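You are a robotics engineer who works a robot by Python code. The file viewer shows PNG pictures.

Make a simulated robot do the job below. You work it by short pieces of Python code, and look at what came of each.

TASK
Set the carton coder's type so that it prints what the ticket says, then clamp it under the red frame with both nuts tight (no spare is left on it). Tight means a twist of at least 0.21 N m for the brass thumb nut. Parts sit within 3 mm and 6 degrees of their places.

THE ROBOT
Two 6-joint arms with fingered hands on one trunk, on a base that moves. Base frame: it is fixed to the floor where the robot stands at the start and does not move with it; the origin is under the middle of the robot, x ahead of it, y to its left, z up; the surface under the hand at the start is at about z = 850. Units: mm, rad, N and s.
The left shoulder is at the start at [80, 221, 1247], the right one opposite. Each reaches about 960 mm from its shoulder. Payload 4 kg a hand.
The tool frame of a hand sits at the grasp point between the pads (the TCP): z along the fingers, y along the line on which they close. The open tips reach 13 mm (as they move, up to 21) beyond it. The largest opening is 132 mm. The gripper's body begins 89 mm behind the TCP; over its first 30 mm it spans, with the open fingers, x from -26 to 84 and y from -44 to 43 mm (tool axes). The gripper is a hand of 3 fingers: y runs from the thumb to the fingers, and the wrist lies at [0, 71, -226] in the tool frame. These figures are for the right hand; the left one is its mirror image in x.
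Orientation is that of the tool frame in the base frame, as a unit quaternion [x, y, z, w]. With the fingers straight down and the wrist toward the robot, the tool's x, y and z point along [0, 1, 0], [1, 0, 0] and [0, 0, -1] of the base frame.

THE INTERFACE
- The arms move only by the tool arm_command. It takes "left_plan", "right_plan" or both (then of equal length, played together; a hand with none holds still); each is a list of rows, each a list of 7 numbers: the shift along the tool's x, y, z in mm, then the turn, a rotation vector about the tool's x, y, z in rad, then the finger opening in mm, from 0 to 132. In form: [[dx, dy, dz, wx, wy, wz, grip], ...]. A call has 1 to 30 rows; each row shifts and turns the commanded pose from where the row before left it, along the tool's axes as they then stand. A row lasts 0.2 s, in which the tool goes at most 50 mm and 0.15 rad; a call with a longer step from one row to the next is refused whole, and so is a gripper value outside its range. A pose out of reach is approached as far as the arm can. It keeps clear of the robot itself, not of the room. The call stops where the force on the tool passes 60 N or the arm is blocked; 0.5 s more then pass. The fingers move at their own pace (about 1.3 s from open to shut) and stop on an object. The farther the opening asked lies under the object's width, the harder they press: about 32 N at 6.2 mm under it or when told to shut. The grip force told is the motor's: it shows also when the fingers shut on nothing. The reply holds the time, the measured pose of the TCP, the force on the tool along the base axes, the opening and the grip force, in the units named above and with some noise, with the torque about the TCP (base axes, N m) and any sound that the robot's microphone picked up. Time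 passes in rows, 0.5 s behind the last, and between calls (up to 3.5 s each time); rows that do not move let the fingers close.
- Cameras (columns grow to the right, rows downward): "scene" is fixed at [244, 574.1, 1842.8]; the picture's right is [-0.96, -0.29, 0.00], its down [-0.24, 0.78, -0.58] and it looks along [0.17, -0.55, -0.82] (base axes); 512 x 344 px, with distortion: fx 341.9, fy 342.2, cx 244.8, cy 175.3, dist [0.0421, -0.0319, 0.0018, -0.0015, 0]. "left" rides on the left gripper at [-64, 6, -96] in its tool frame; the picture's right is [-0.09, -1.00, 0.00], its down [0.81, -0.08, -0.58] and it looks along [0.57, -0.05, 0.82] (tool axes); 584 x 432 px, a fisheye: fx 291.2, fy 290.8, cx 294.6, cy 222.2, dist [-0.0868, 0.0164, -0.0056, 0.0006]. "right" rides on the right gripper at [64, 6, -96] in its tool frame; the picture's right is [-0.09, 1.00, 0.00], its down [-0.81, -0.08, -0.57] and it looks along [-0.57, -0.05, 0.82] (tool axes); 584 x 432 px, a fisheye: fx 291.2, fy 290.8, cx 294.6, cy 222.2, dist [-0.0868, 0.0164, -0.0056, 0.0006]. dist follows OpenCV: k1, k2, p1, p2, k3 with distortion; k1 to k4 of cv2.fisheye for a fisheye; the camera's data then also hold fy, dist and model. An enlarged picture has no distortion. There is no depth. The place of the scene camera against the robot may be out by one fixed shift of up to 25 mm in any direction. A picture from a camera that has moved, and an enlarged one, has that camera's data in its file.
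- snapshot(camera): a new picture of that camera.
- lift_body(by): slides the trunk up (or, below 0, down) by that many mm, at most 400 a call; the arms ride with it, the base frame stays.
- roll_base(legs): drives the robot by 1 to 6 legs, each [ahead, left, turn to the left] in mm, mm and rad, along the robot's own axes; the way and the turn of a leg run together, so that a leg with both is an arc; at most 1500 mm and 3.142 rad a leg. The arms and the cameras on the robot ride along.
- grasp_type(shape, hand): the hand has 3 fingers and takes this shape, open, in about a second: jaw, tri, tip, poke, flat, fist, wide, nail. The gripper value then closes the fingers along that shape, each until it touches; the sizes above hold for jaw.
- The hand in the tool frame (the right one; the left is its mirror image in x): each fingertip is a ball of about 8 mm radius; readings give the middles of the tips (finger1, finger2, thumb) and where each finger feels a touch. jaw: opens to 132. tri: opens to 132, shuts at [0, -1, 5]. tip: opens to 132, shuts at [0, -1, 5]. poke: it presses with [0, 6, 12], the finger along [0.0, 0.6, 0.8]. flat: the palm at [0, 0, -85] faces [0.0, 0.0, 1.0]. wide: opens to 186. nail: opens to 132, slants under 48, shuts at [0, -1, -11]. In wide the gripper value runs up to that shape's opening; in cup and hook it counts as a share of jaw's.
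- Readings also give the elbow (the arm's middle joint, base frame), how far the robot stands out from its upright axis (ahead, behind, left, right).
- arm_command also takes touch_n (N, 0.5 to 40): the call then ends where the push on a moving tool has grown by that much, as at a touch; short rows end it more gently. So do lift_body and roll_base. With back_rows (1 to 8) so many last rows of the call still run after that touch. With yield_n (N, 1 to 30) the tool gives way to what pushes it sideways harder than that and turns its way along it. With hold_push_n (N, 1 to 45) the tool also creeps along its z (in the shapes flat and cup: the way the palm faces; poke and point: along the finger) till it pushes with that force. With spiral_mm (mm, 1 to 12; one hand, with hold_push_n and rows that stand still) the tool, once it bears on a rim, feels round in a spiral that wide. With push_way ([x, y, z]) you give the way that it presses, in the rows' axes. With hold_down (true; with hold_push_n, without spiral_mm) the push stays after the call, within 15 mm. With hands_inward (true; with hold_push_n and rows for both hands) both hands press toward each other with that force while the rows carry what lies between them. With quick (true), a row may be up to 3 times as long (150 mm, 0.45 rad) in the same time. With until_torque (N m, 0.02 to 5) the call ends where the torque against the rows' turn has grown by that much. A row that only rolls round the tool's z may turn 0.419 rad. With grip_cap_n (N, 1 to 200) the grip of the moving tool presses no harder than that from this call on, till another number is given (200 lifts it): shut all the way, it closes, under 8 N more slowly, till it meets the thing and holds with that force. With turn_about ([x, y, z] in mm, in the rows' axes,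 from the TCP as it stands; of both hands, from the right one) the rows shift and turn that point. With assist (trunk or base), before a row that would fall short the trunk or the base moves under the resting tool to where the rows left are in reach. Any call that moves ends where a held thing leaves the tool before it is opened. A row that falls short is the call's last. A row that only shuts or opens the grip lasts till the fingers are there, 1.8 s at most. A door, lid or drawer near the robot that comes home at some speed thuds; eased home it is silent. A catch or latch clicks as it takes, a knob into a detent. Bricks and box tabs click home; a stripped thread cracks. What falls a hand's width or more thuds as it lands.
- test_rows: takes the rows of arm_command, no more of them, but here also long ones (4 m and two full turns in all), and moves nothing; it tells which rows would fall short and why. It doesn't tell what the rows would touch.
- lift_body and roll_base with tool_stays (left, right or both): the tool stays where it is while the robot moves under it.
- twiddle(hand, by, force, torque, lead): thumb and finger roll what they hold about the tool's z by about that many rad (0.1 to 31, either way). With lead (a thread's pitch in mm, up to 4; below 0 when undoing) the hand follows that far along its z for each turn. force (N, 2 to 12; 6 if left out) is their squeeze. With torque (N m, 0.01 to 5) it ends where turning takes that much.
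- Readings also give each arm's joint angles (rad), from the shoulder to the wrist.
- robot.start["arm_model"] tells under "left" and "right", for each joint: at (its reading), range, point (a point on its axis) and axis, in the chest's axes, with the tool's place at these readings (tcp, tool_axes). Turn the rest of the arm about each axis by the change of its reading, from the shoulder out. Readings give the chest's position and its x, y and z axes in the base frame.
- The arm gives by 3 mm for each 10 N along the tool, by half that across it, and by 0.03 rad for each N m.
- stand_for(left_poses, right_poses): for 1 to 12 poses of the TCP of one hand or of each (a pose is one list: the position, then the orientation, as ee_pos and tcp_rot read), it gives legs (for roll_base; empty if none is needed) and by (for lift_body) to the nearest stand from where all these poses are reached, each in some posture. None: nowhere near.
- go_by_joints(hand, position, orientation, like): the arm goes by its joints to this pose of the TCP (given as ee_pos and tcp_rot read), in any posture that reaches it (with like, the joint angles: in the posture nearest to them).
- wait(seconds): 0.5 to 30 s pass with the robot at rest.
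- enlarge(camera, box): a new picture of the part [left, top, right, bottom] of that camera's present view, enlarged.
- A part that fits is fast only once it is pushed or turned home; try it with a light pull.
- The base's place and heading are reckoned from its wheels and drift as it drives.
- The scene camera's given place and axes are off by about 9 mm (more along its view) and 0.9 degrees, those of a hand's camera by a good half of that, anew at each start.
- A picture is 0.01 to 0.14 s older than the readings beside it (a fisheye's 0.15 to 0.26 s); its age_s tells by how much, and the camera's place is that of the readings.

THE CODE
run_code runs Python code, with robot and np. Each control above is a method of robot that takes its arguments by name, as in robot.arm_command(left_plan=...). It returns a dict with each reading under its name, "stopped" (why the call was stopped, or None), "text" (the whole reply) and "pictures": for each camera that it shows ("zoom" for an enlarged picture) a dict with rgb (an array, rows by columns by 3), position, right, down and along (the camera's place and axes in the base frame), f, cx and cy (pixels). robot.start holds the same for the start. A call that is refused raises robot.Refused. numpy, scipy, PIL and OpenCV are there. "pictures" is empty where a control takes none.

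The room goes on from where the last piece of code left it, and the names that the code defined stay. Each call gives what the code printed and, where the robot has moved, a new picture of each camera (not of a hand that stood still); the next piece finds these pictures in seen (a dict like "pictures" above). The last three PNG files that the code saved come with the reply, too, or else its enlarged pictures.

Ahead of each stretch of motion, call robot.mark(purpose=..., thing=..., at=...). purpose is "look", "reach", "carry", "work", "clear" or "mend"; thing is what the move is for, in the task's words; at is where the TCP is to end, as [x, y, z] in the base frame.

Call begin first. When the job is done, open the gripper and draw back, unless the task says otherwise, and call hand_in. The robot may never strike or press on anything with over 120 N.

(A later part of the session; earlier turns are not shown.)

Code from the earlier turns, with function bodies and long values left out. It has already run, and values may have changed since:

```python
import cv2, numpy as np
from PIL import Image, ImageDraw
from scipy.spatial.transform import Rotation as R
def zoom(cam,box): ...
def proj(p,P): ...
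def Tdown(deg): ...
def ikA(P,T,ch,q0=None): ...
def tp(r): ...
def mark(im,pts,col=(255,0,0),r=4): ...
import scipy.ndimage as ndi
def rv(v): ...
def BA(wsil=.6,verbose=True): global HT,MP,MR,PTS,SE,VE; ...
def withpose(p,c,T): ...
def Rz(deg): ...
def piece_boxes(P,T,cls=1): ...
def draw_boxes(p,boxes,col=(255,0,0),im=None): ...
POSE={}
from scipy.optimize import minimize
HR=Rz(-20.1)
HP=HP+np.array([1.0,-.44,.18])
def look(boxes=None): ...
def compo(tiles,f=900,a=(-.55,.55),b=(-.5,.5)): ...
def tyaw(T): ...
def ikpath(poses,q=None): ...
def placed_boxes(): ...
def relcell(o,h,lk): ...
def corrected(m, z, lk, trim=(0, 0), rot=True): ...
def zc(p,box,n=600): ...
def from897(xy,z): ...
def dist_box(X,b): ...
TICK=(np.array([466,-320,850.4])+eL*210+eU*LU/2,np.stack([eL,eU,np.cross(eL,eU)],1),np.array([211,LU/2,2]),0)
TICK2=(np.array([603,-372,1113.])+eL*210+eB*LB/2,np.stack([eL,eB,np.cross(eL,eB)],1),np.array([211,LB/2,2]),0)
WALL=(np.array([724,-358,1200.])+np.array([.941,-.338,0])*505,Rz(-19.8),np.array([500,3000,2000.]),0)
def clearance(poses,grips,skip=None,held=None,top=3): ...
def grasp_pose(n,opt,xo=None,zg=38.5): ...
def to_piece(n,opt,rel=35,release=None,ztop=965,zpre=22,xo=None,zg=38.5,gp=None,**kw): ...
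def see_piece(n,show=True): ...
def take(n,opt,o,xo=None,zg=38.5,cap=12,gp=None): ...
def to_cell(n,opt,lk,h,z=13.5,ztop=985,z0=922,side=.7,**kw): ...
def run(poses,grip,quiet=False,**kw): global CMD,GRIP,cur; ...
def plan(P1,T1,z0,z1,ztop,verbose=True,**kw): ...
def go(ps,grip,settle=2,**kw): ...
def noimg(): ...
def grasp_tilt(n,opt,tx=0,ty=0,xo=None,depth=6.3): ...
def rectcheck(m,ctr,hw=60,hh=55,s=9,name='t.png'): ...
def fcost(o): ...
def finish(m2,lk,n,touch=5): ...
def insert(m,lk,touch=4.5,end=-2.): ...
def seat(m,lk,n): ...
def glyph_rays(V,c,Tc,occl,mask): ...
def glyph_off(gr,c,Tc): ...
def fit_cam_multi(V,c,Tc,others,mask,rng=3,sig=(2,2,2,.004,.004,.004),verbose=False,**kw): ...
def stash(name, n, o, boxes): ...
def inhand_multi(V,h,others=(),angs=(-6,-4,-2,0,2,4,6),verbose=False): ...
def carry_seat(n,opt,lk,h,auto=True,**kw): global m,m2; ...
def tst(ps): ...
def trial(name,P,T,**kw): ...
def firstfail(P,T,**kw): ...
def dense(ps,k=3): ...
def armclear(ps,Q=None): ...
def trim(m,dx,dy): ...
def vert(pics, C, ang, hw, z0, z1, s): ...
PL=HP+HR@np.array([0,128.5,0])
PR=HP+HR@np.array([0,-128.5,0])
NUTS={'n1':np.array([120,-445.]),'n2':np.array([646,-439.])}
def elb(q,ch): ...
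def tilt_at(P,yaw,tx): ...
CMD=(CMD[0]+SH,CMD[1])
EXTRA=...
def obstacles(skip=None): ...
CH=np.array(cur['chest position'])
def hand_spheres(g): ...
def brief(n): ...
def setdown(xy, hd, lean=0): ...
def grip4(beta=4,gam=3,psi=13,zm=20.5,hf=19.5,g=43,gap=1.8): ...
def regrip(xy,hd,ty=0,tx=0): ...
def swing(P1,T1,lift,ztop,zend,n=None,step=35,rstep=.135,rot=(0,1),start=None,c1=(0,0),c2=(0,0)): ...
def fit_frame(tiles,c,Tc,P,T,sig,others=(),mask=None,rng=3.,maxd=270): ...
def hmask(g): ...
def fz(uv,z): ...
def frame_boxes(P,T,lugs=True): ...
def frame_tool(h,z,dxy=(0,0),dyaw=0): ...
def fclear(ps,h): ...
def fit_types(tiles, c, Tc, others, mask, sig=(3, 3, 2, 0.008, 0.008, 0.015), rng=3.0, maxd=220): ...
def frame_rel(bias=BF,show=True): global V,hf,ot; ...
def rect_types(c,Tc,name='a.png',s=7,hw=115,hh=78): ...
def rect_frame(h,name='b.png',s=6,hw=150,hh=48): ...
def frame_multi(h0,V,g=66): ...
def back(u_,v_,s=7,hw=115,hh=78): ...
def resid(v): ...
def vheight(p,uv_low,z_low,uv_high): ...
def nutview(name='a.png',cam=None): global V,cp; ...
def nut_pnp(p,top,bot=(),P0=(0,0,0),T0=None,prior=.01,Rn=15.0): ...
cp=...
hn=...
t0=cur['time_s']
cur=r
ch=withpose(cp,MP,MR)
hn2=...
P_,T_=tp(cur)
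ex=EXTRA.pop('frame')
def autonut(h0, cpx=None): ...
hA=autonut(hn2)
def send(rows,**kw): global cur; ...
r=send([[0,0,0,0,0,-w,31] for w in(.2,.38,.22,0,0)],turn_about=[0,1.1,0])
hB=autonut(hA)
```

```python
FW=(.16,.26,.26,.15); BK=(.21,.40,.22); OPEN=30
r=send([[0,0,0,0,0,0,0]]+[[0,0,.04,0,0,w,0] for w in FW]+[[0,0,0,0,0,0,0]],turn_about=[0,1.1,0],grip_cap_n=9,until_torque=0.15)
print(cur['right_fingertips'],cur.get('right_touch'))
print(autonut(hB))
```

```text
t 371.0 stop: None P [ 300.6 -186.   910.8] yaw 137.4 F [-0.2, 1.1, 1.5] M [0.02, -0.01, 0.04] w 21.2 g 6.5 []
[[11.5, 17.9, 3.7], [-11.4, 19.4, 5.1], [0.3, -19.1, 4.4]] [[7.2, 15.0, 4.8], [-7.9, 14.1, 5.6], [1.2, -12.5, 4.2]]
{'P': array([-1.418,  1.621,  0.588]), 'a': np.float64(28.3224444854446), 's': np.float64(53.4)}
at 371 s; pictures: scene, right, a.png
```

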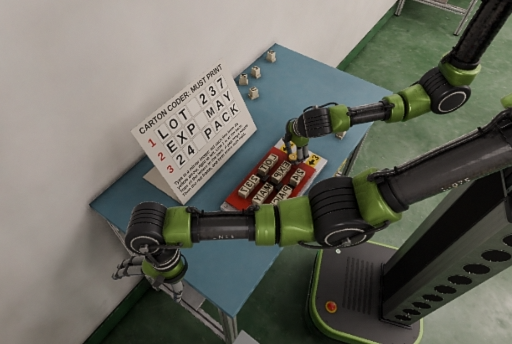

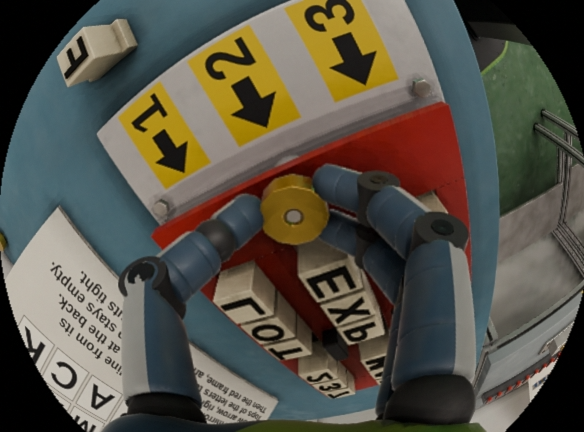

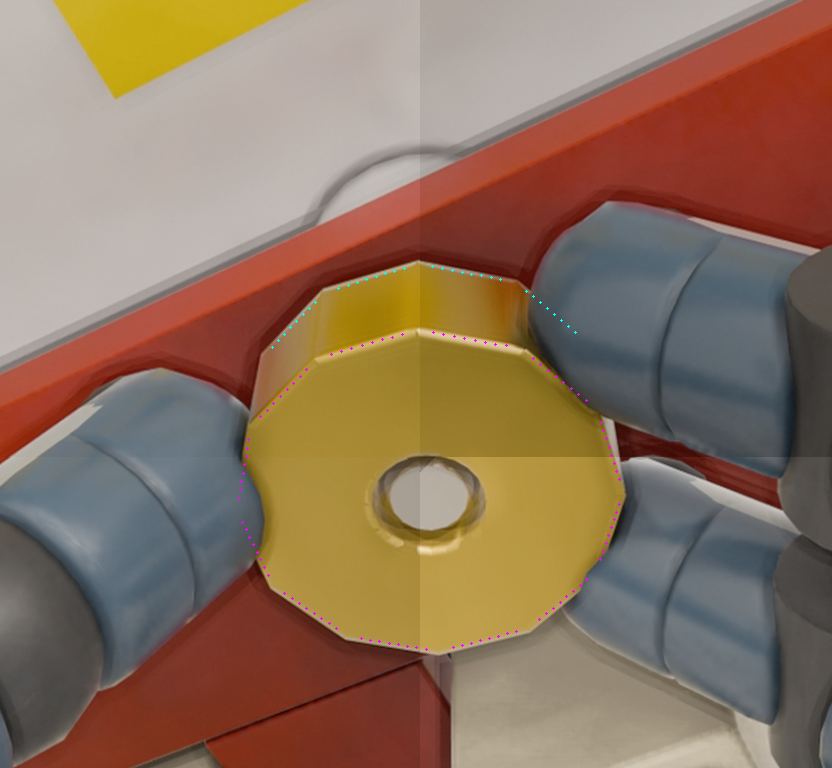

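```python
def cyc(n,dz=0.165):
    rows=[]
    for i in range(n):
        rows+=[[0,0,0,0,0,0,OPEN]]+[[0,0,0,0,0,-w,OPEN] for w in BK]+[[0,0,0,0,0,0,0]]+[[0,0,dz/4,0,0,w,0] for w in FW]
    return rows
def tipview(name='b.png'):
    z_=withpose(zoom('right',[268,185,318,235]),MP,MR); Image.fromarray((255*(z_['rgb']/255.)**.7).astype(np.uint8)).save(name); return z_
z_a=tipview('c.png')
NST=0
for k in range(2):
    r=send(cyc(3),turn_about=[0,1.1,0],grip_cap_n=9,until_torque=0.15); NST+=3
    if r['stopped']: break
z_b=tipview(); print(autonut(hB))
```

```text
t 381.1 stop: None P [ 300.3 -185.9  910.4] yaw 137.2 F [0.2, -2.2, -0.7] M [0.01, -0.03, 0.04] w 22.2 g 8.7 []
t 391.4 stop: None P [ 301.9 -185.   910. ] yaw 137.3 F [0.2, -0.5, 0.0] M [0.03, 0.02, 0.02] w 22.4 g 9.1 []
{'P': array([-0.801,  0.565,  1.868]), 'a': np.float64(27.549698950758636), 's': np.float64(48.6)}
at 391 s; pictures: scene, c.png, b.png, a.png
```

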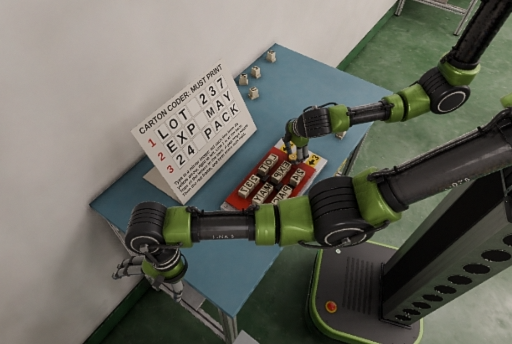

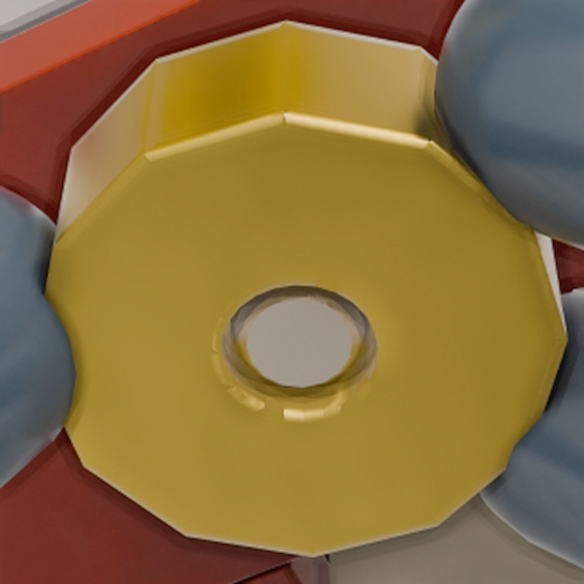

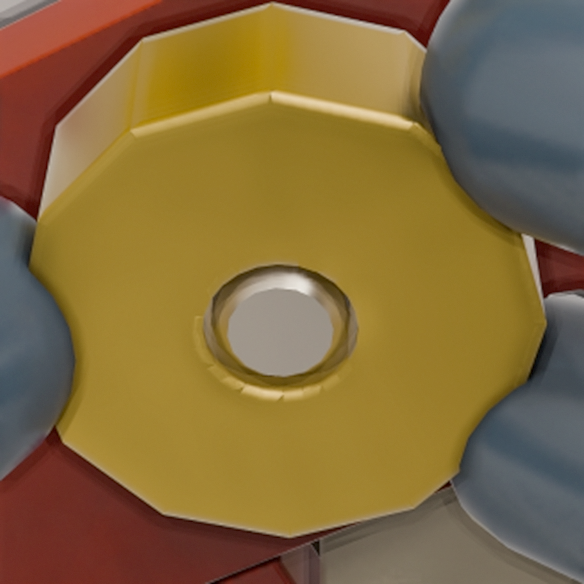

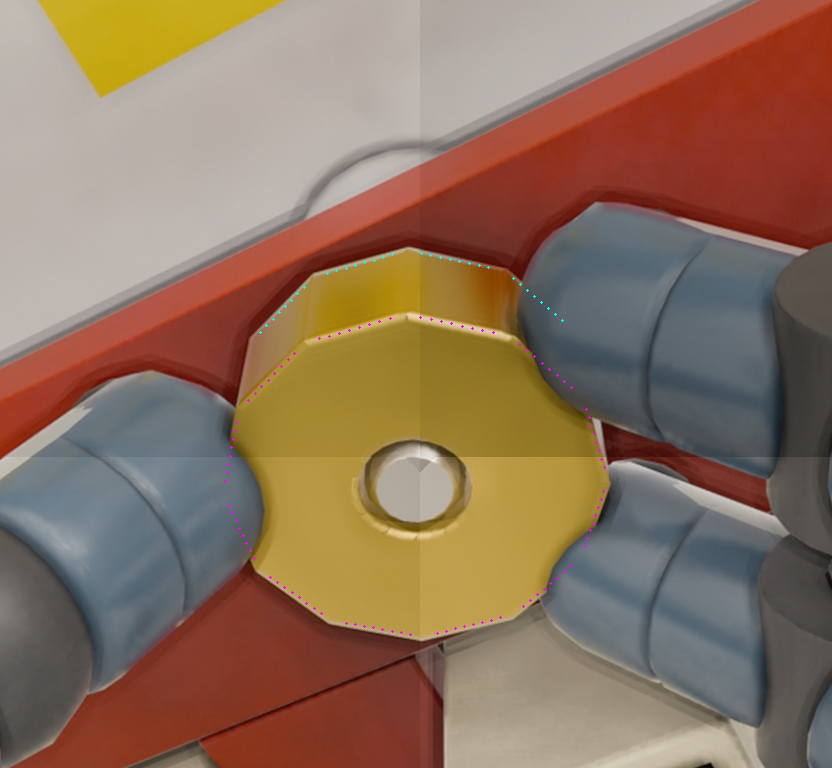

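```python
for k in range(4):
    rows=cyc(3,0.19)
    if k==0: rows[1][2]+=0.4; rows[2][2]+=0.4; rows[3][2]+=0.4
    r=send(rows,turn_about=[0,1.1,0],grip_cap_n=9,until_torque=0.15); NST+=3
    if r['stopped']: break
z_b=tipview(); print(NST,autonut(hB))
```

```text
t 401.9 stop: None P [ 300.2 -186.1  910.3] yaw 137.0 F [0.2, 1.7, -0.1] M [0.05, 0.0, 0.03] w 21.8 g 9.0 []
t 412.8 stop: None P [ 300.5 -186.3  910.1] yaw 137.3 F [-0.4, 0.8, 0.2] M [0.04, 0.0, 0.03] w 20.0 g 8.9 []
t 422.6 stop: None P [ 300.7 -186.1  908.7] yaw 137.2 F [0.4, -0.8, -0.5] M [0.02, 0.0, 0.04] w 19.8 g 6.4 []
t 433.1 stop: None P [ 300.9 -186.3  908.6] yaw 137.0 F [0.4, 0.1, -0.1] M [0.0, 0.03, 0.02] w 21.7 g 9.2 []
18 {'P': array([-1.661,  1.717,  2.922]), 'a': np.float64(26.5705401531261), 's': np.float64(46.2)}
at 433 s; pictures: scene, b.png, a.png
```

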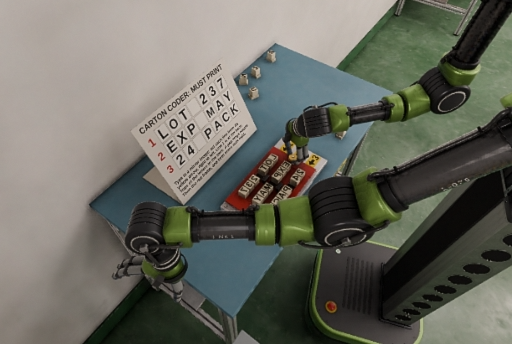

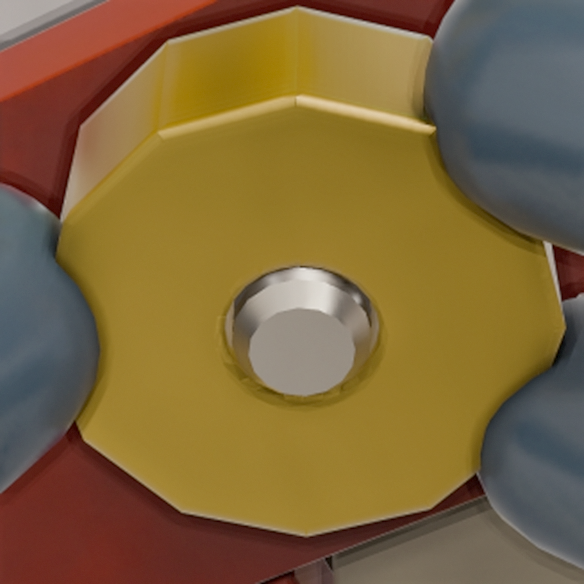

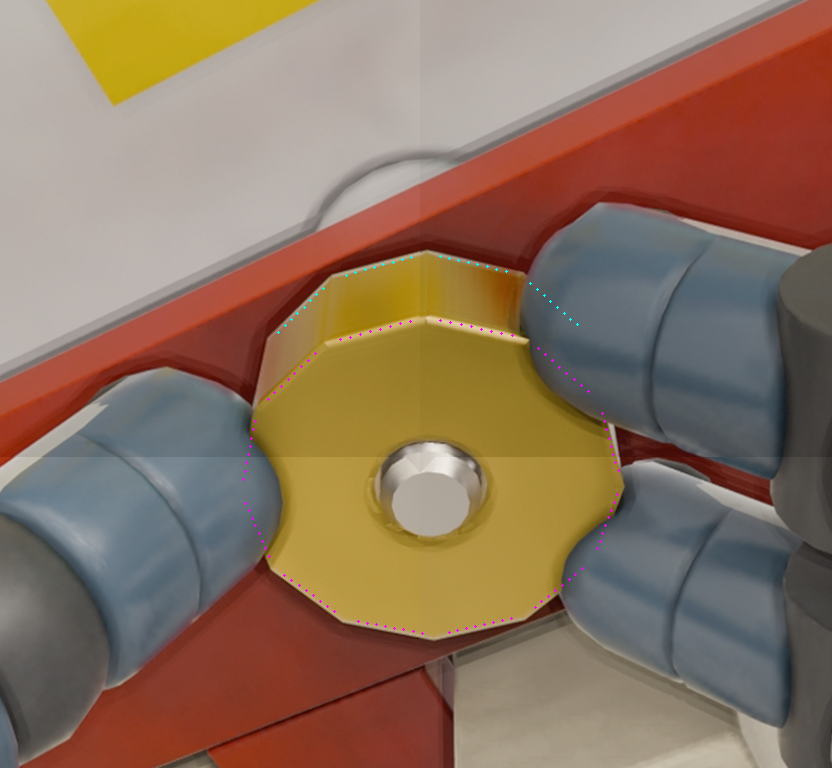

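```python
for k in range(3):
    rows=cyc(3,0.19)
    if k==0: rows[1][2]+=0.8; rows[2][2]+=0.8; rows[3][2]+=0.8
    r=send(rows,turn_about=[0,1.1,0],grip_cap_n=9,until_torque=0.15); NST+=3
    if r['stopped'] or abs(r['right_moment'][2])>.1: break
print(r['text'][-500:])
z_b=tipview(); print(NST,autonut(hB))
```

```text
t 443.2 stop: None P [ 300.7 -186.4  906.6] yaw 137.3 F [0.0, -0.5, -0.1] M [0.01, 0.02, 0.01] w 20.8 g 6.3 []
t 453.4 stop: None P [ 300.9 -186.3  906.7] yaw 137.3 F [-1.2, 1.2, -0.7] M [0.03, 0.06, 0.02] w 21.3 g 8.0 []
t 464.1 stop: None P [ 300.8 -186.4  906.5] yaw 137.3 F [-1.2, 2.2, 0.7] M [0.04, 0.02, 0.02] w 20.9 g 5.8 []

right_touch: [[6.9, 12.8, 5.1], [-8.8, 14.2, 6.7], [0.5, -13.4, 3.8]]
right_joint angles: [-0.431, -0.087, 0.0, 1.559, -0.679, -1.239, -1.812]
right_elbow: [-61.7, -278.6, 1207.0]
right joints allow a turn about the tool's z of: [1.396, -0.873]
trunk travel left (down, up): [-834.0, 6.0]
robot x, y, heading: [-142.4, -61.1, -0.005]
stands out: [770.0, 290.0, 466.0, 315.0]
chest position: [-140.8, -59.0, 1581.4]
chest axes: [[1.0, -0.0028, -0.0024], [0.0028, 1.0, -0.0008], [0.0024, 0.0008, 1.0]]
27 {'P': array([-1.796,  1.291,  1.729]), 'a': np.float64(21.64712270488261), 's': np.float64(36.5)}
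at 464 s; pictures: scene, b.png, a.png
```

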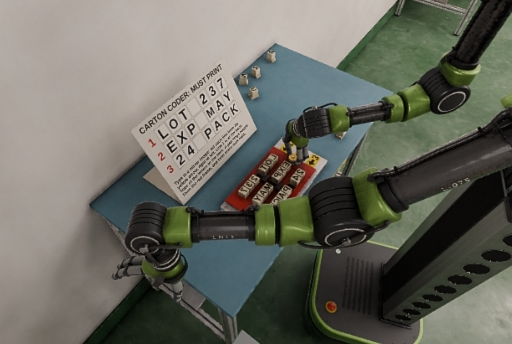

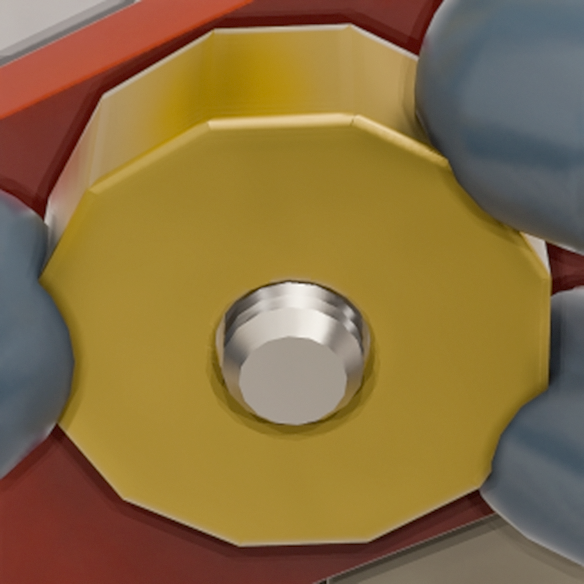

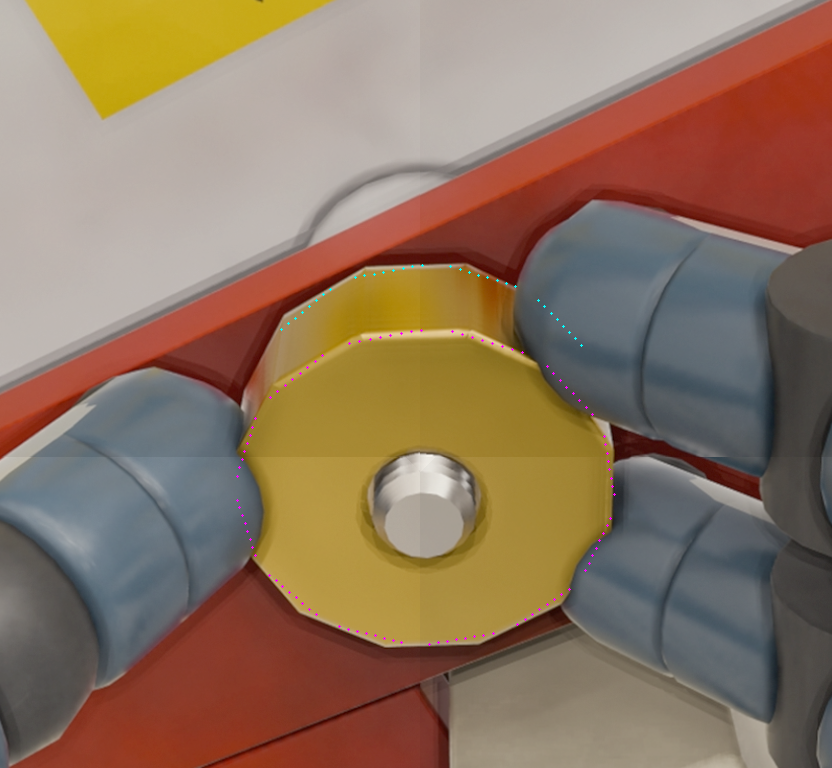

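```python
for k in range(6):
    r=send(cyc(1,0.17),turn_about=[0,1.1,0],grip_cap_n=9,until_torque=0.15); NST+=1
    if r['stopped'] or abs(r['right_moment'][2])>.08: break
print(r['text'][-500:])
z_b=tipview(); print(NST)
z_=zoom('scene',[278,135,308,165]); Image.fromarray(z_['rgb']).save('a.png')
```

```text
t 468.2 stop: None P [ 300.7 -186.5  906.7] yaw 137.3 F [-1.0, 1.1, 0.2] M [0.02, -0.01, 0.06] w 20.5 g 8.6 []
t 471.9 stop: None P [ 300.8 -186.7  906.6] yaw 137.3 F [-3.7, 0.5, -0.6] M [-0.01, 0.0, 0.0] w 20.8 g 7.8 []
t 475.6 stop: None P [ 301.  -186.5  906.9] yaw 137.4 F [-1.2, 1.0, -0.6] M [0.02, 0.01, 0.07] w 21.2 g 6.9 []
t 479.3 stop: None P [ 301.  -186.4  906.6] yaw 137.3 F [-0.8, 0.1, 0.0] M [0.01, 0.01, 0.07] w 21.9 g 8.8 []
t 483.4 stop: None P [ 300.3 -188.6  905.7] yaw 137.2 F [-4.3, -3.9, 0.9] M [0.05, 0.05, 0.16] w 21.9 g 9.1 []
ight_touch: [[6.4, 11.5, 3.8], [-10.5, 13.8, 4.6], [-2.3, -11.3, 3.1]]
right_joint angles: [-0.433, -0.087, 0.0, 1.557, -0.682, -1.243, -1.815]
right_elbow: [-62.0, -277.6, 1203.2]
right joints allow a turn about the tool's z of: [1.396, -0.873]
trunk travel left (down, up): [-834.0, 6.0]
robot x, y, heading: [-142.5, -61.2, -0.005]
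stands out: [769.0, 290.0, 465.0, 316.0]
chest position: [-141.3, -58.9, 1582.2]
chest axes: [[1.0, -0.0031, -0.0019], [0.0031, 1.0, -0.0002], [0.0019, 0.0002, 1.0]]
32
at 483 s; pictures: scene, b.png, a.png
```

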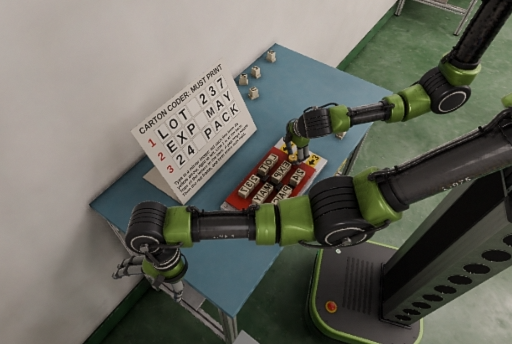

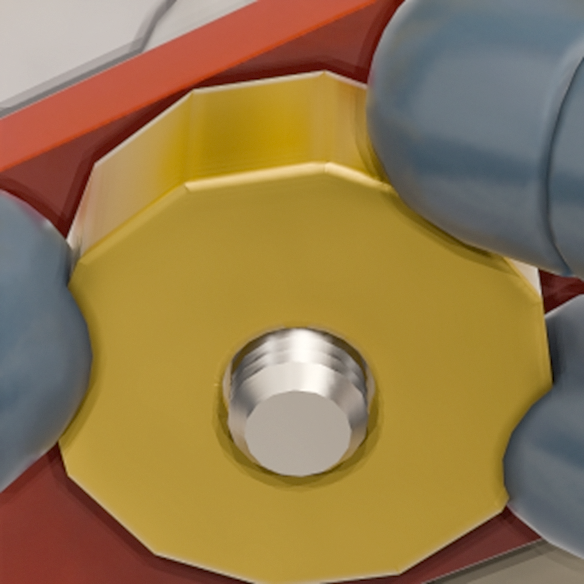

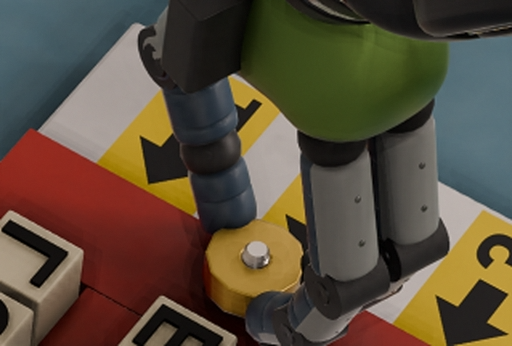

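```python
r=send([[0,0,0,0,0,0,OPEN]]+[[0,0,0,0,0,-w,OPEN] for w in(.2,.34,.18)]+[[0,0,0,0,0,0,OPEN]],turn_about=[0,1.1,0])
M0=r['right_moment'][2]
print(autonut(hB))
r=send([[0,0,0,0,0,0,0]],grip_cap_n=26)
print(cur['right_fingertips'],cur.get('right_touch')); a0=autonut(hB); print(a0); z_a=tipview('c.png')
r=send([[0,0,0,0,0,.04,0]]*17,turn_about=[0,1.1,0],until_torque=0.28)
print(r['text'][-420:],cur.get('right_touch')); print(autonut(hB)); z_b=tipview()
```

```text
t 486.5 stop: None P [ 302.6 -185.4  906.7] yaw 178.5 F [0.3, -0.3, -0.6] M [-0.01, 0.04, -0.01] w 27.9 g 0.1 []
{'P': array([-0.571,  1.323,  0.557]), 'a': np.float64(9.500622539115414), 's': np.float64(54.7)}
t 487.6 stop: None P [ 302.8 -185.9  905.2] yaw 178.4 F [2.4, -1.5, 0.5] M [0.03, 0.12, -0.03] w 20.0 g 25.9 []
[[13.0, 15.7, 4.9], [-12.0, 18.8, 4.4], [-0.1, -17.8, 2.9]] [[9.4, 12.1, 4.7], [-10.8, 14.1, 5.8], [-0.9, -11.9, 3.1]]
{'P': array([-1.838,  1.411,  2.193]), 'a': np.float64(28.299528326307424), 's': np.float64(34.0)}
t 491.5 stop: stopped in row 12 (right hand): the torque grew by the amount asked; the commanded pose is now the measured one P [ 301.8 -186.4  906.2] yaw 158.1 F [1.7, -2.0, 0.2] M [0.0, 0.0, 0.11] w 19.6 g 26.0 []
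s allow a turn about the tool's z of: [1.745, -0.524]
trunk travel left (down, up): [-834.0, 6.0]
robot x, y, heading: [-142.4, -61.1, -0.005]
stands out: [770.0, 290.0, 465.0, 314.0]
chest position: [-138.6, -58.7, 1582.1]
chest axes: [[1.0, -0.0028, -0.0026], [0.0028, 1.0, -0.0004], [0.0026, 0.0004, 1.0]]
stopped in row 12 (right hand): the torque grew by the amount asked; the commanded pose is now the measured one [[7.5, 11.2, 4.2], [-8.2, 16.0, 5.8], [0.7, -12.2, 3.0]]
{'P': array([-2.829,  1.572,  1.939]), 'a': np.float64(25.14372422935175), 's': np.float64(44.1)}
at 492 s; pictures: scene, right, c.png, a.png, b.png
```

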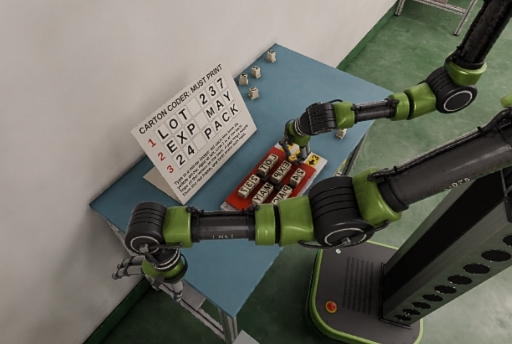

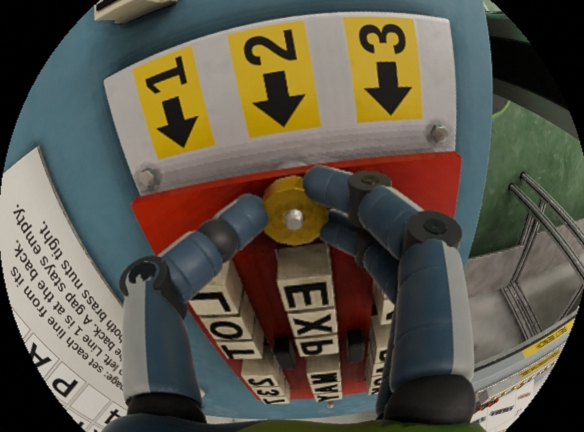

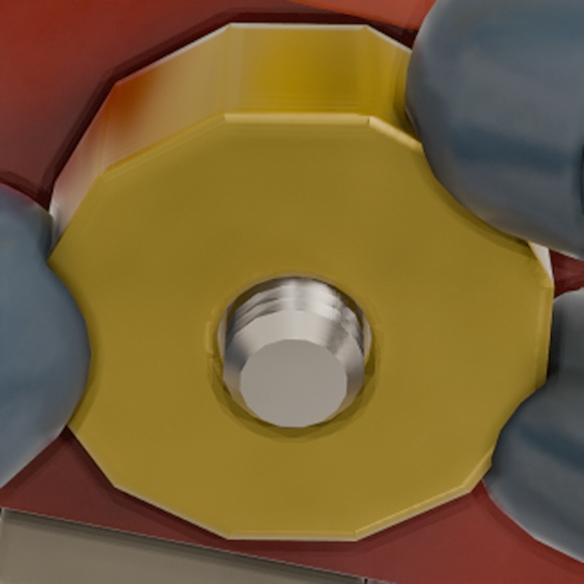

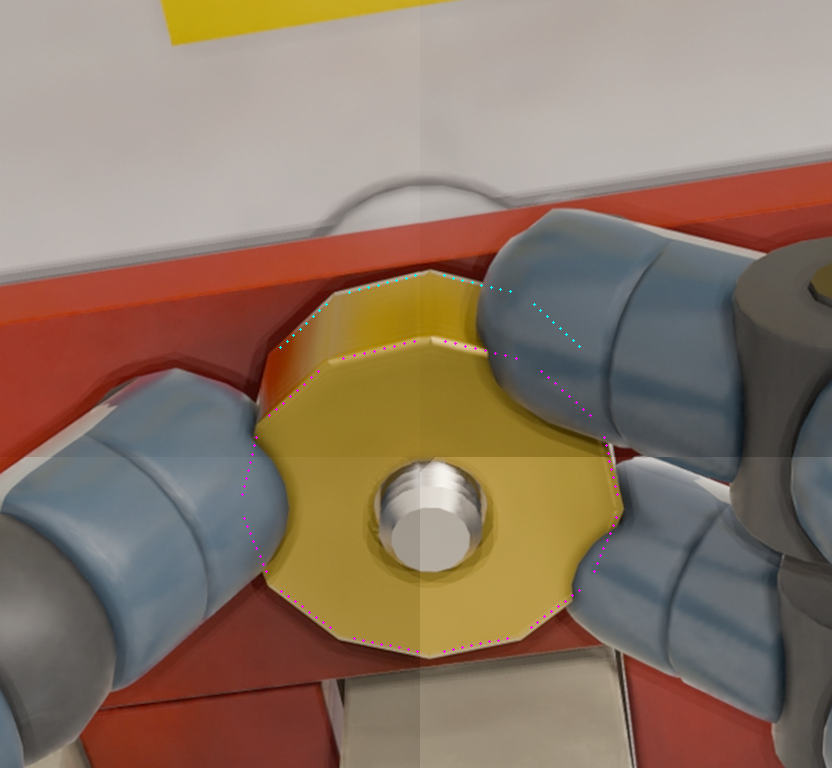

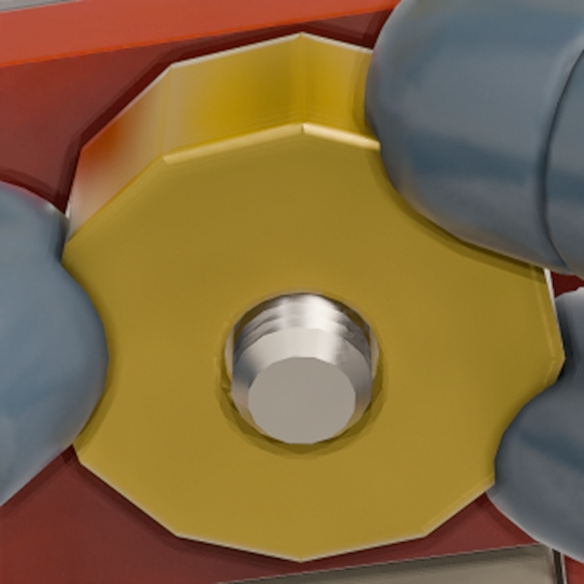

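```python
def nut_torque(r,off):
    P,T=tp(r); d=T@np.array(off)/1000; F=np.array(r['right_contact_force']); return r['right_moment'][2]-np.cross(d,F)[2]
for k,w in enumerate((.10,.05,.04,.04,.04)):
    r=send([[0,0,0,0,0,w/2,0]]*2+[[0,0,0,0,0,0,0]],turn_about=[-1.5,1.3,0])
    hq=autonut(hB); tq=nut_torque(r,hq['P']+[.8,0,0]); print('   twist %.3f'%tq,hq,'nut angle %.1f'%((hq['a']-tyaw(tp(r)[1]))%30))
    if tq>0.30 or r['stopped']: break
z_b=tipview()
```

```text
t 492.6 stop: None P [ 302.  -187.6  907.3] yaw 152.7 F [0.4, -3.9, 0.1] M [0.01, 0.02, 0.31] w 19.3 g 26.0 []
   twist 0.309 {'P': array([-3.241,  1.856,  2.123]), 'a': np.float64(26.807072887914355), 's': np.float64(43.9)} nut angle 24.1
at 493 s; pictures: scene, right, a.png, b.png
```

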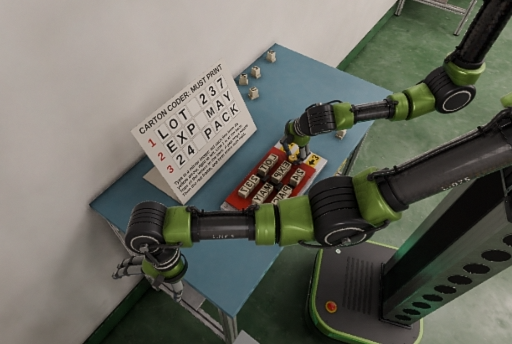

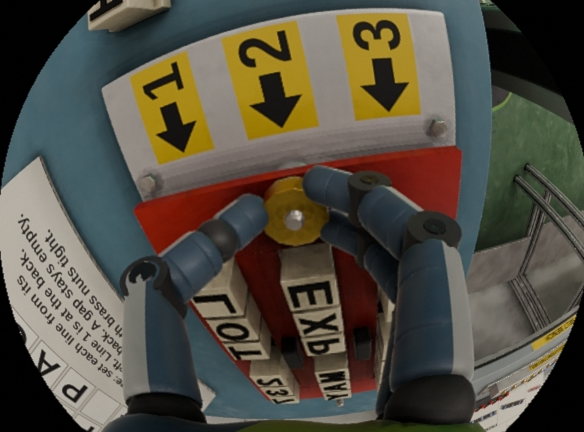

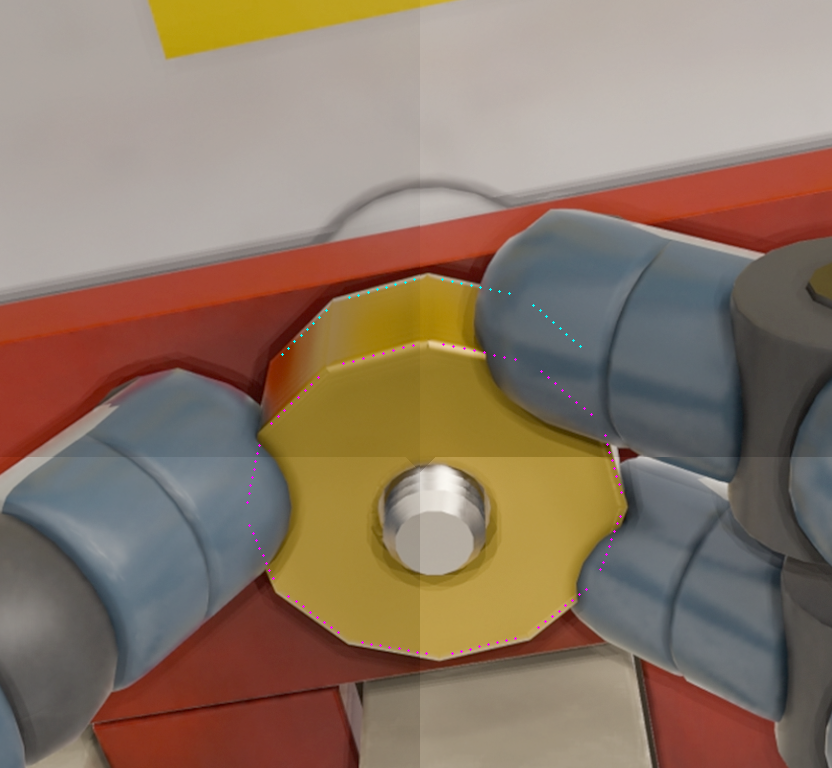

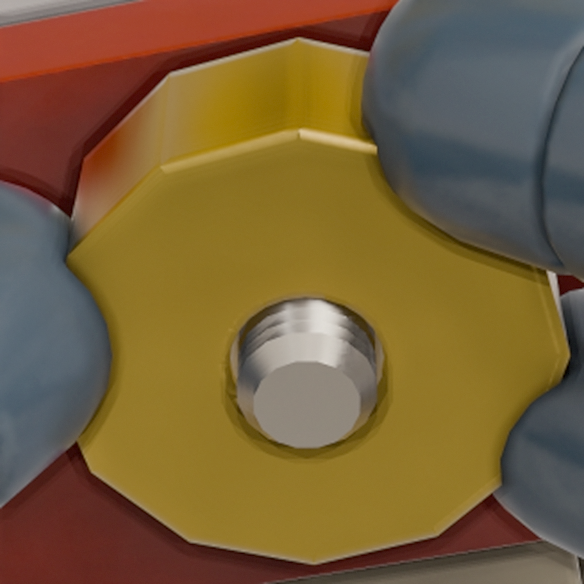

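```python
r=robot.wait(seconds=0.5); cur=r; print(r['right_moment'],r['right_contact_force'])
def hb(b): return np.round(HR.T@(b[0]-HP),1),np.round(R.from_matrix(HR.T@b[1]).as_rotvec(True),1),b[2]
print(hb(TICK),hb(TICK2),hb(WALL)); N2=np.r_[NUTS['n2'],850.4]; print(HR.T@(N2-HP))
res=[]
tips=lambda g:np.array([[12.3,g/2+8,4.8],[-12.3,g/2+8,4.8],[0,-g/2-8.5,3.6]])
for yaw in range(-180,180,10):
    for tx in(-12,-8,-4,0,4,8,12):
        for ty in(-25,-20,-15,-10,0,10,15,20,25):
            T=Tdown(yaw)@rv(np.radians([tx,0,0]))@rv(np.radians([0,ty,0]))
            hz=(tips(22)@T.T)[:,2]; hzo=(tips(32)@T.T)[:,2]; P=N2-T@[0,1.3,4.3]; P[2]=850.4+8.7-min(hz.min(),hzo.min()); hs_=P[2]+hz-850.4
            if hs_.max()>19: continue
            S=hand_spheres(32); X=P+S[:,:3]@T.T
            d=[(dist_box(X,b)-S[:,3]).min() for b in(TICK,TICK2,WALL)]
            res.append((round(min(d),1),yaw,tx,ty,np.round(d,1),np.round(hs_,1)))
res.sort(key=lambda r:-r[0])
for lim in(14.5,16,19):
    print(lim)
    for r_ in [r for r in res if r[5].max()<=lim][:5]: print(*r_)
z_=zoom('scene',[195,50,275,130]); Image.fromarray(draw_boxes(z_,[TICK,TICK2]+EXTRA['nut2'],(0,255,0))).save('a.png')
z_=zoom('scene',[125,110,225,220]); Image.fromarray(draw_boxes(z_,[TICK,TICK2],(0,255,0))).save('b.png')
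```

```text
[0.02, 0.02, 0.31] [-0.3, -3.8, 0.0]
(array([275.4,  10. , 111.4]), array([89.8, 90.6, 53.2]), array([211.   , 150.534,   2.   ])) (array([371.5,   7.8, 111. ]), array([-76.2, -76.9,  64.6]), array([211.   , 133.486,   2.   ])) (array([ 964.1, -144.6,  329.5]), array([0. , 0. , 0.3]), array([ 500., 3000., 2000.]))
[ 413.757 -250.528  -20.08 ]
14.5
-2.1 80 -8 0 [ 3.3 -2.1  1.5] [13.6 13.6  9.4]
-4.2 70 -8 0 [ 9.3  3.9 -4.2] [13.6 13.6  9.4]
-4.3 70 -4 0 [ 9.1  1.1 -4.3] [10.5 10.5  9. ]
-4.4 70 0 0 [10.7 -0.6 -4.4] [8.7 8.7 9.9]
-4.4 70 4 0 [12.2 -3.9 -4.4] [ 9.   9.  12.9]
16
1.7 120 -4 -15 [6.  6.  1.7] [ 8.7 15.1 10.3]
-2.1 80 -8 0 [ 3.3 -2.1  1.5] [13.6 13.6  9.4]
-3.2 120 -8 -10 [ 3.5 -1.  -3.2] [11.5 15.7  9.4]
-3.3 120 0 -15 [-3.3  2.1  4.1] [ 8.7 15.1 13. ]
-3.4 130 0 -15 [12.3 12.6 -3.4] [ 8.7 15.1 13. ]
19
8.4 110 -8 -25 [28.1  8.4 15.3] [ 8.7 19.   9.6]
6.7 120 0 -20 [12.8  8.7  6.7] [ 8.7 17.1 14. ]
6.5 120 4 -20 [6.5 7.9 9.3] [ 9.  17.4 17.1]
6.0 110 -8 -20 [16.   6.  12.2] [ 9.5 17.8  9.4]
5.0 120 -8 -25 [44.2 11.9  5. ] [ 8.7 19.   9.6]
at 493 s; pictures: scene, a.png, b.png
```

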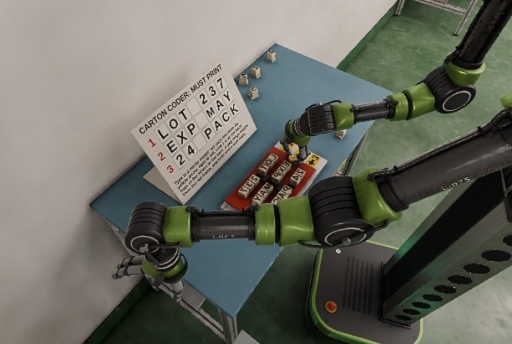

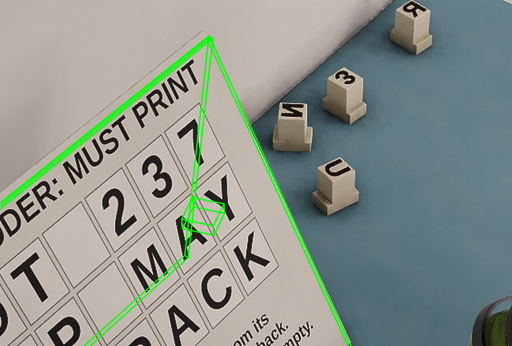

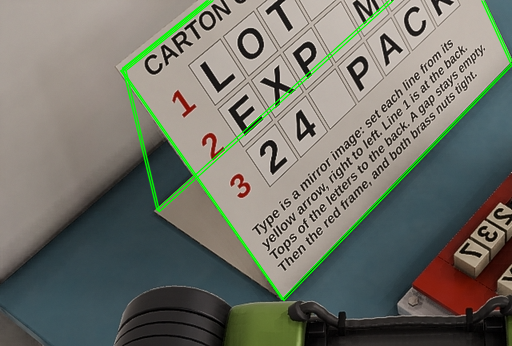

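```python
TICK2_old=TICK2
TICK2=(HP+HR@np.array([300,10,-18.5]),HR,np.array([98,211,1.5]),TICK2[3])
res=[]
for yaw in range(60,150,5):
    for tx in range(-14,9,2):
        for ty in range(-26,1,2):
            T=Tdown(yaw)@rv(np.radians([tx,0,0]))@rv(np.radians([0,ty,0]))
            hz=(tips(22)@T.T)[:,2]; hzo=(tips(32)@T.T)[:,2]; P=N2-T@[0,1.3,4.3]; P[2]=850.4+8.6-min(hz.min(),hzo.min()); hs_=P[2]+hz-850.4
            if hs_.max()>19: continue
            S=hand_spheres(32); X=P+S[:,:3]@T.T
            dd=[(dist_box(X,b)-S[:,3]) for b in(TICK,WALL)]; d=[x.min() for x in dd]
            res.append((round(min(d),1),yaw,tx,ty,np.round(d,1),np.round(hs_,1),[np.round(S[x.argmin()]).tolist() for x in dd]))
res.sort(key=lambda r:-r[0])
for lim in(14.5,15.5,16.5,17.5,19):
    print(lim)
    for r_ in [r for r in res if r[5].max()<=lim][:3]: print(*r_)
T=Tdown(110)@rv(np.radians([-6,0,0]))@rv(np.radians([0,-18,0])); P=N2+[0,0,16.5]
for sh in[(60,-20),(90,-30),(110,-40),(135,-50),(160,-50),(135,0),(160,0),(110,0),(190,-30)]:
    ch=CH+[sh[0],sh[1],0]
    out=[]
    for PP,TT in[(P,T),(P+[-60,-30,60],T),(np.r_[PL[:2],906],Tdown(120)),(np.r_[PL[:2],906],Tdown(182))]:
        q,mg=ikA(PP,TT,ch); out.append((round(mg,2),np.round(elb(q,ch)[:2]).tolist()))
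    print(sh,out)
```

```text
14.5
4.2 60 4 -6 [4.2 4.4] [ 8.9 11.5 14.1] [[0.0, 71.0, -226.0, 55.0], [0.0, 71.0, -226.0, 55.0]]
4.1 65 4 -4 [4.4 4.1] [ 8.9 10.7 13.7] [[0.0, 71.0, -226.0, 55.0], [0.0, 71.0, -226.0, 55.0]]
3.7 75 6 0 [6.  3.7] [ 9.1  9.1 14.3] [[0.0, 71.0, -226.0, 55.0], [0.0, 71.0, -226.0, 55.0]]
15.5
5.7 115 -6 -16 [7.3 5.7] [ 8.6 15.4  9.1] [[0.0, 71.0, -226.0, 55.0], [0.0, -56.0, -44.0, 11.0]]
4.2 60 4 -6 [4.2 4.4] [ 8.9 11.5 14.1] [[0.0, 71.0, -226.0, 55.0], [0.0, 71.0, -226.0, 55.0]]
4.1 65 4 -4 [4.4 4.1] [ 8.9 10.7 13.7] [[0.0, 71.0, -226.0, 55.0], [0.0, 71.0, -226.0, 55.0]]
16.5
7.4 115 -4 -18 [7.4 7.9] [ 8.6 16.2 10.8] [[0.0, 71.0, -226.0, 55.0], [0.0, -56.0, -44.0, 11.0]]
6.9 115 -6 -18 [12.6  6.9] [ 8.6 16.2  9.5] [[0.0, 71.0, -226.0, 55.0], [0.0, -56.0, -44.0, 11.0]]
5.7 115 -6 -16 [7.3 5.7] [ 8.6 15.4  9.1] [[0.0, 71.0, -226.0, 55.0], [0.0, -56.0, -44.0, 11.0]]
17.5
10.9 110 -8 -18 [11.3 10.9] [ 9.8 17.3  9.3] [[0.0, 71.0, -226.0, 55.0], [0.0, -56.0, -44.0, 11.0]]
10.4 110 -6 -20 [10.4 13. ] [ 8.6 17.   9.9] [[0.0, 71.0, -226.0, 55.0], [0.0, -56.0, -44.0, 11.0]]
9.0 115 -4 -20 [13.  9.] [ 8.6 17.  11.2] [[0.0, 71.0, -226.0, 55.0], [0.0, -56.0, -44.0, 11.0]]
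19
17.5 105 -8 -24 [17.5 20.1] [ 8.6 18.5  9.3] [[0.0, 71.0, -226.0, 55.0], [0.0, -56.0, -44.0, 11.0]]
15.8 110 -4 -24 [15.8 16.4] [ 8.6 18.6 12. ] [[0.0, 71.0, -226.0, 55.0], [0.0, -56.0, -44.0, 11.0]]
15.5 110 -6 -24 [20.5 15.5] [ 8.6 18.6 10.6] [[0.0, 71.0, -226.0, 55.0], [0.0, -56.0, -44.0, 11.0]]
(60, -20) [(-9, [377.0, -283.0]), (np.float64(0.51), [273.0, -278.0]), (np.float64(0.2), [237.0, -30.0]), (np.float64(0.71), [177.0, -108.0])]
(90, -30) [(-9, [371.0, -280.0]), (np.float64(0.69), [236.0, -267.0]), (np.float64(0.32), [215.0, -37.0]), (np.float64(0.77), [162.0, -113.0])]
(110, -40) [(-9, [353.0, -273.0]), (np.float64(0.8), [213.0, -259.0]), (np.float64(0.36), [204.0, -36.0]), (np.float64(0.79), [154.0, -112.0])]
(135, -50) [(np.float64(0.31), [278.0, -257.0]), (np.float64(0.91), [185.0, -250.0]), (np.float64(0.38), [191.0, -37.0]), (np.float64(0.81), [144.0, -114.0])]
(160, -50) [(np.float64(0.49), [243.0, -252.0]), (np.float64(1.01), [160.0, -245.0]), (np.float64(0.33), [174.0, -48.0]), (np.float64(0.81), [132.0, -123.0])]
(135, 0) [(np.float64(0.2), [293.0, -282.0]), (np.float64(0.85), [197.0, -268.0]), (np.float64(0.33), [169.0, -88.0]), (np.float64(0.93), [124.0, -154.0])]
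(160, 0) [(np.float64(0.42), [254.0, -273.0]), (np.float64(0.94), [173.0, -261.0]), (np.float64(0.29), [155.0, -98.0]), (np.float64(0.87), [113.0, -165.0])]
(110, 0) [(-9, [340.0, -291.0]), (np.float64(0.74), [222.0, -274.0]), (np.float64(0.38), [186.0, -77.0]), (np.float64(0.92), [138.0, -144.0])]
(190, -30) [(np.float64(0.63), [210.0, -254.0]), (np.float64(0.99), [136.0, -243.0]), (np.float64(0.26), [150.0, -80.0]), (np.float64(0.77), [112.0, -151.0])]
at 493 s; pictures: none, as the robot has not moved
```

```python
CMD=tp(cur); CMD=(CMD[0]-[2,-2,0],CMD[1])
EXTRA['nutR']=[(np.r_[PR[:2],898.],HR,np.array([13,13,8.]),0)]
def Tl(yaw,tx,ty): return Tdown(yaw)@rv(np.radians([tx,0,0]))@rv(np.radians([0,ty,0]))
T2=Tl(110,-6,-20); SH2=np.array([138,-55,0.])
Pw=np.array([345,-335,965.])
ps=swing(Pw,T2,30,965,0,rot=(.1,1))
Q=ikpath(ps); cl=clearance(dense(ps[2:]),34,top=4); print(len(ps),Q[:,7].min(),tst(ps),cl)
cl2=clearance([(Pw+SH2*u,T2) for u in np.linspace(0,1,8)],34,top=3); print(cl2)
if 'every' in tst(ps) and cl2[0][1]>25:
    robot.mark(purpose='clear',thing='brass thumb nut',at=(CMD[0]+[0,0,35]).tolist())
    run([CMD],33,quiet=True)
    robot.mark(purpose='reach',thing='second brass thumb nut',at=(N2+[0,0,17]).tolist())
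    r=go(ps,33,settle=0)
    b0=np.array(r['robot x, y, heading'])
    r=robot.roll_base(legs=[[138,-54.5,0]]); cur=r; print(r['stopped'],r['robot x, y, heading'],tp(r)[0],r['chest position'])
    d=np.array(r['robot x, y, heading'])-b0; CMD=(CMD[0]+[d[0],d[1],0],CMD[1]); CH=np.array(r['chest position'])
    cur=robot.wait(seconds=0.5); print(tp(cur)[0]-CMD[0],R.from_matrix(tp(cur)[1]@CMD[1].T).as_rotvec(True))
```

```text
9 0.7738575448245413 every row is in reach [('posts', -1.4), ('nutR', 1.2), ('frame', 16.8), ('E', 22.6)]
[('ticket', 32.0), ('F', 57.2), ('plate', 80.8)]
t 497.0 stop: None pos [ 345.7 -338.   963.6] off [ 0.7 -3.  -1.4] rot [ -1.  -6. -13.] F [0.5, -0.3, -0.1] w 34.1 g 0.1
None [-3.0, -116.5, -0.006] [ 480.1 -393.3  966.1] [-3.9, -113.9, 1582.5]
[-1.6 -3.  -0.4] [-0.049 -0.317 -0.728]
at 500 s; pictures: scene, right, left
```

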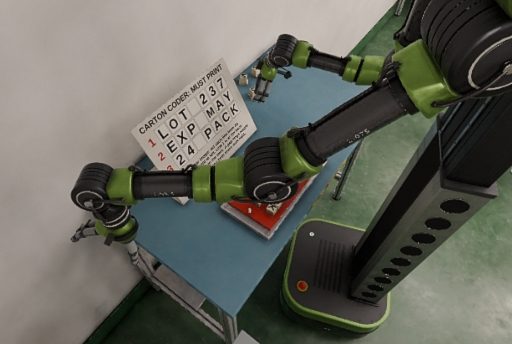

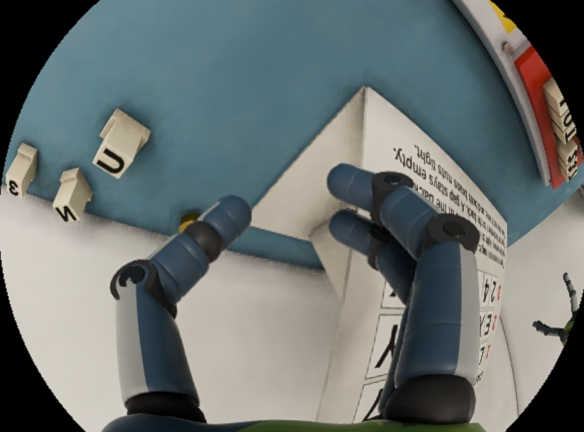

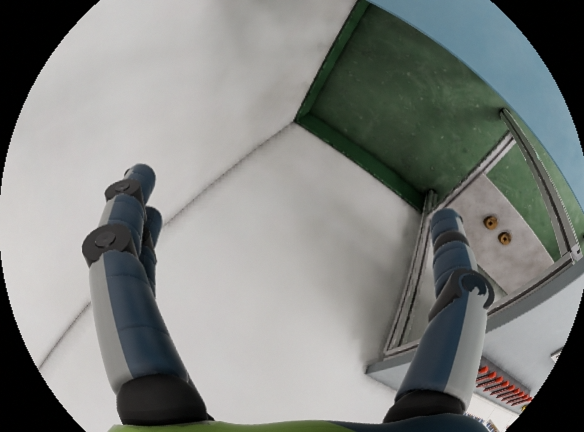

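```python
V=look([[x,y,x+110,y+110] for x in(60,150,240,330) for y in(60,150,240,322)])
Pt,Tt=CMD[0]+[0,0,0],Rz(-.3)@CMD[1]
c,Tc=Pt+Tt@MP,Tt@MR
cp=withpose(compo(V,f=700,a=(-1.0,.5),b=(-.6,.85)),c,Tc)
im=draw_boxes(cp,[TICK,TICK2]+piece_boxes(POSE['U']['P'],POSE['U']['T'])+piece_boxes(POSE['N']['P'],POSE['N']['T']),(0,255,0))
a=np.linspace(0,2*np.pi,40); im=mark(im,proj(cp,N2+np.c_[15*np.cos(a),15*np.sin(a),15.3+0*a]),(255,0,255),0)
im=mark(im,proj(cp,HP+np.array([[464,y,-20.1] for y in range(-450,0,5)])@HR.T),(255,0,0),1)
Image.fromarray(im).save('a.png')
```

```text
at 500 s; pictures: a.png
```

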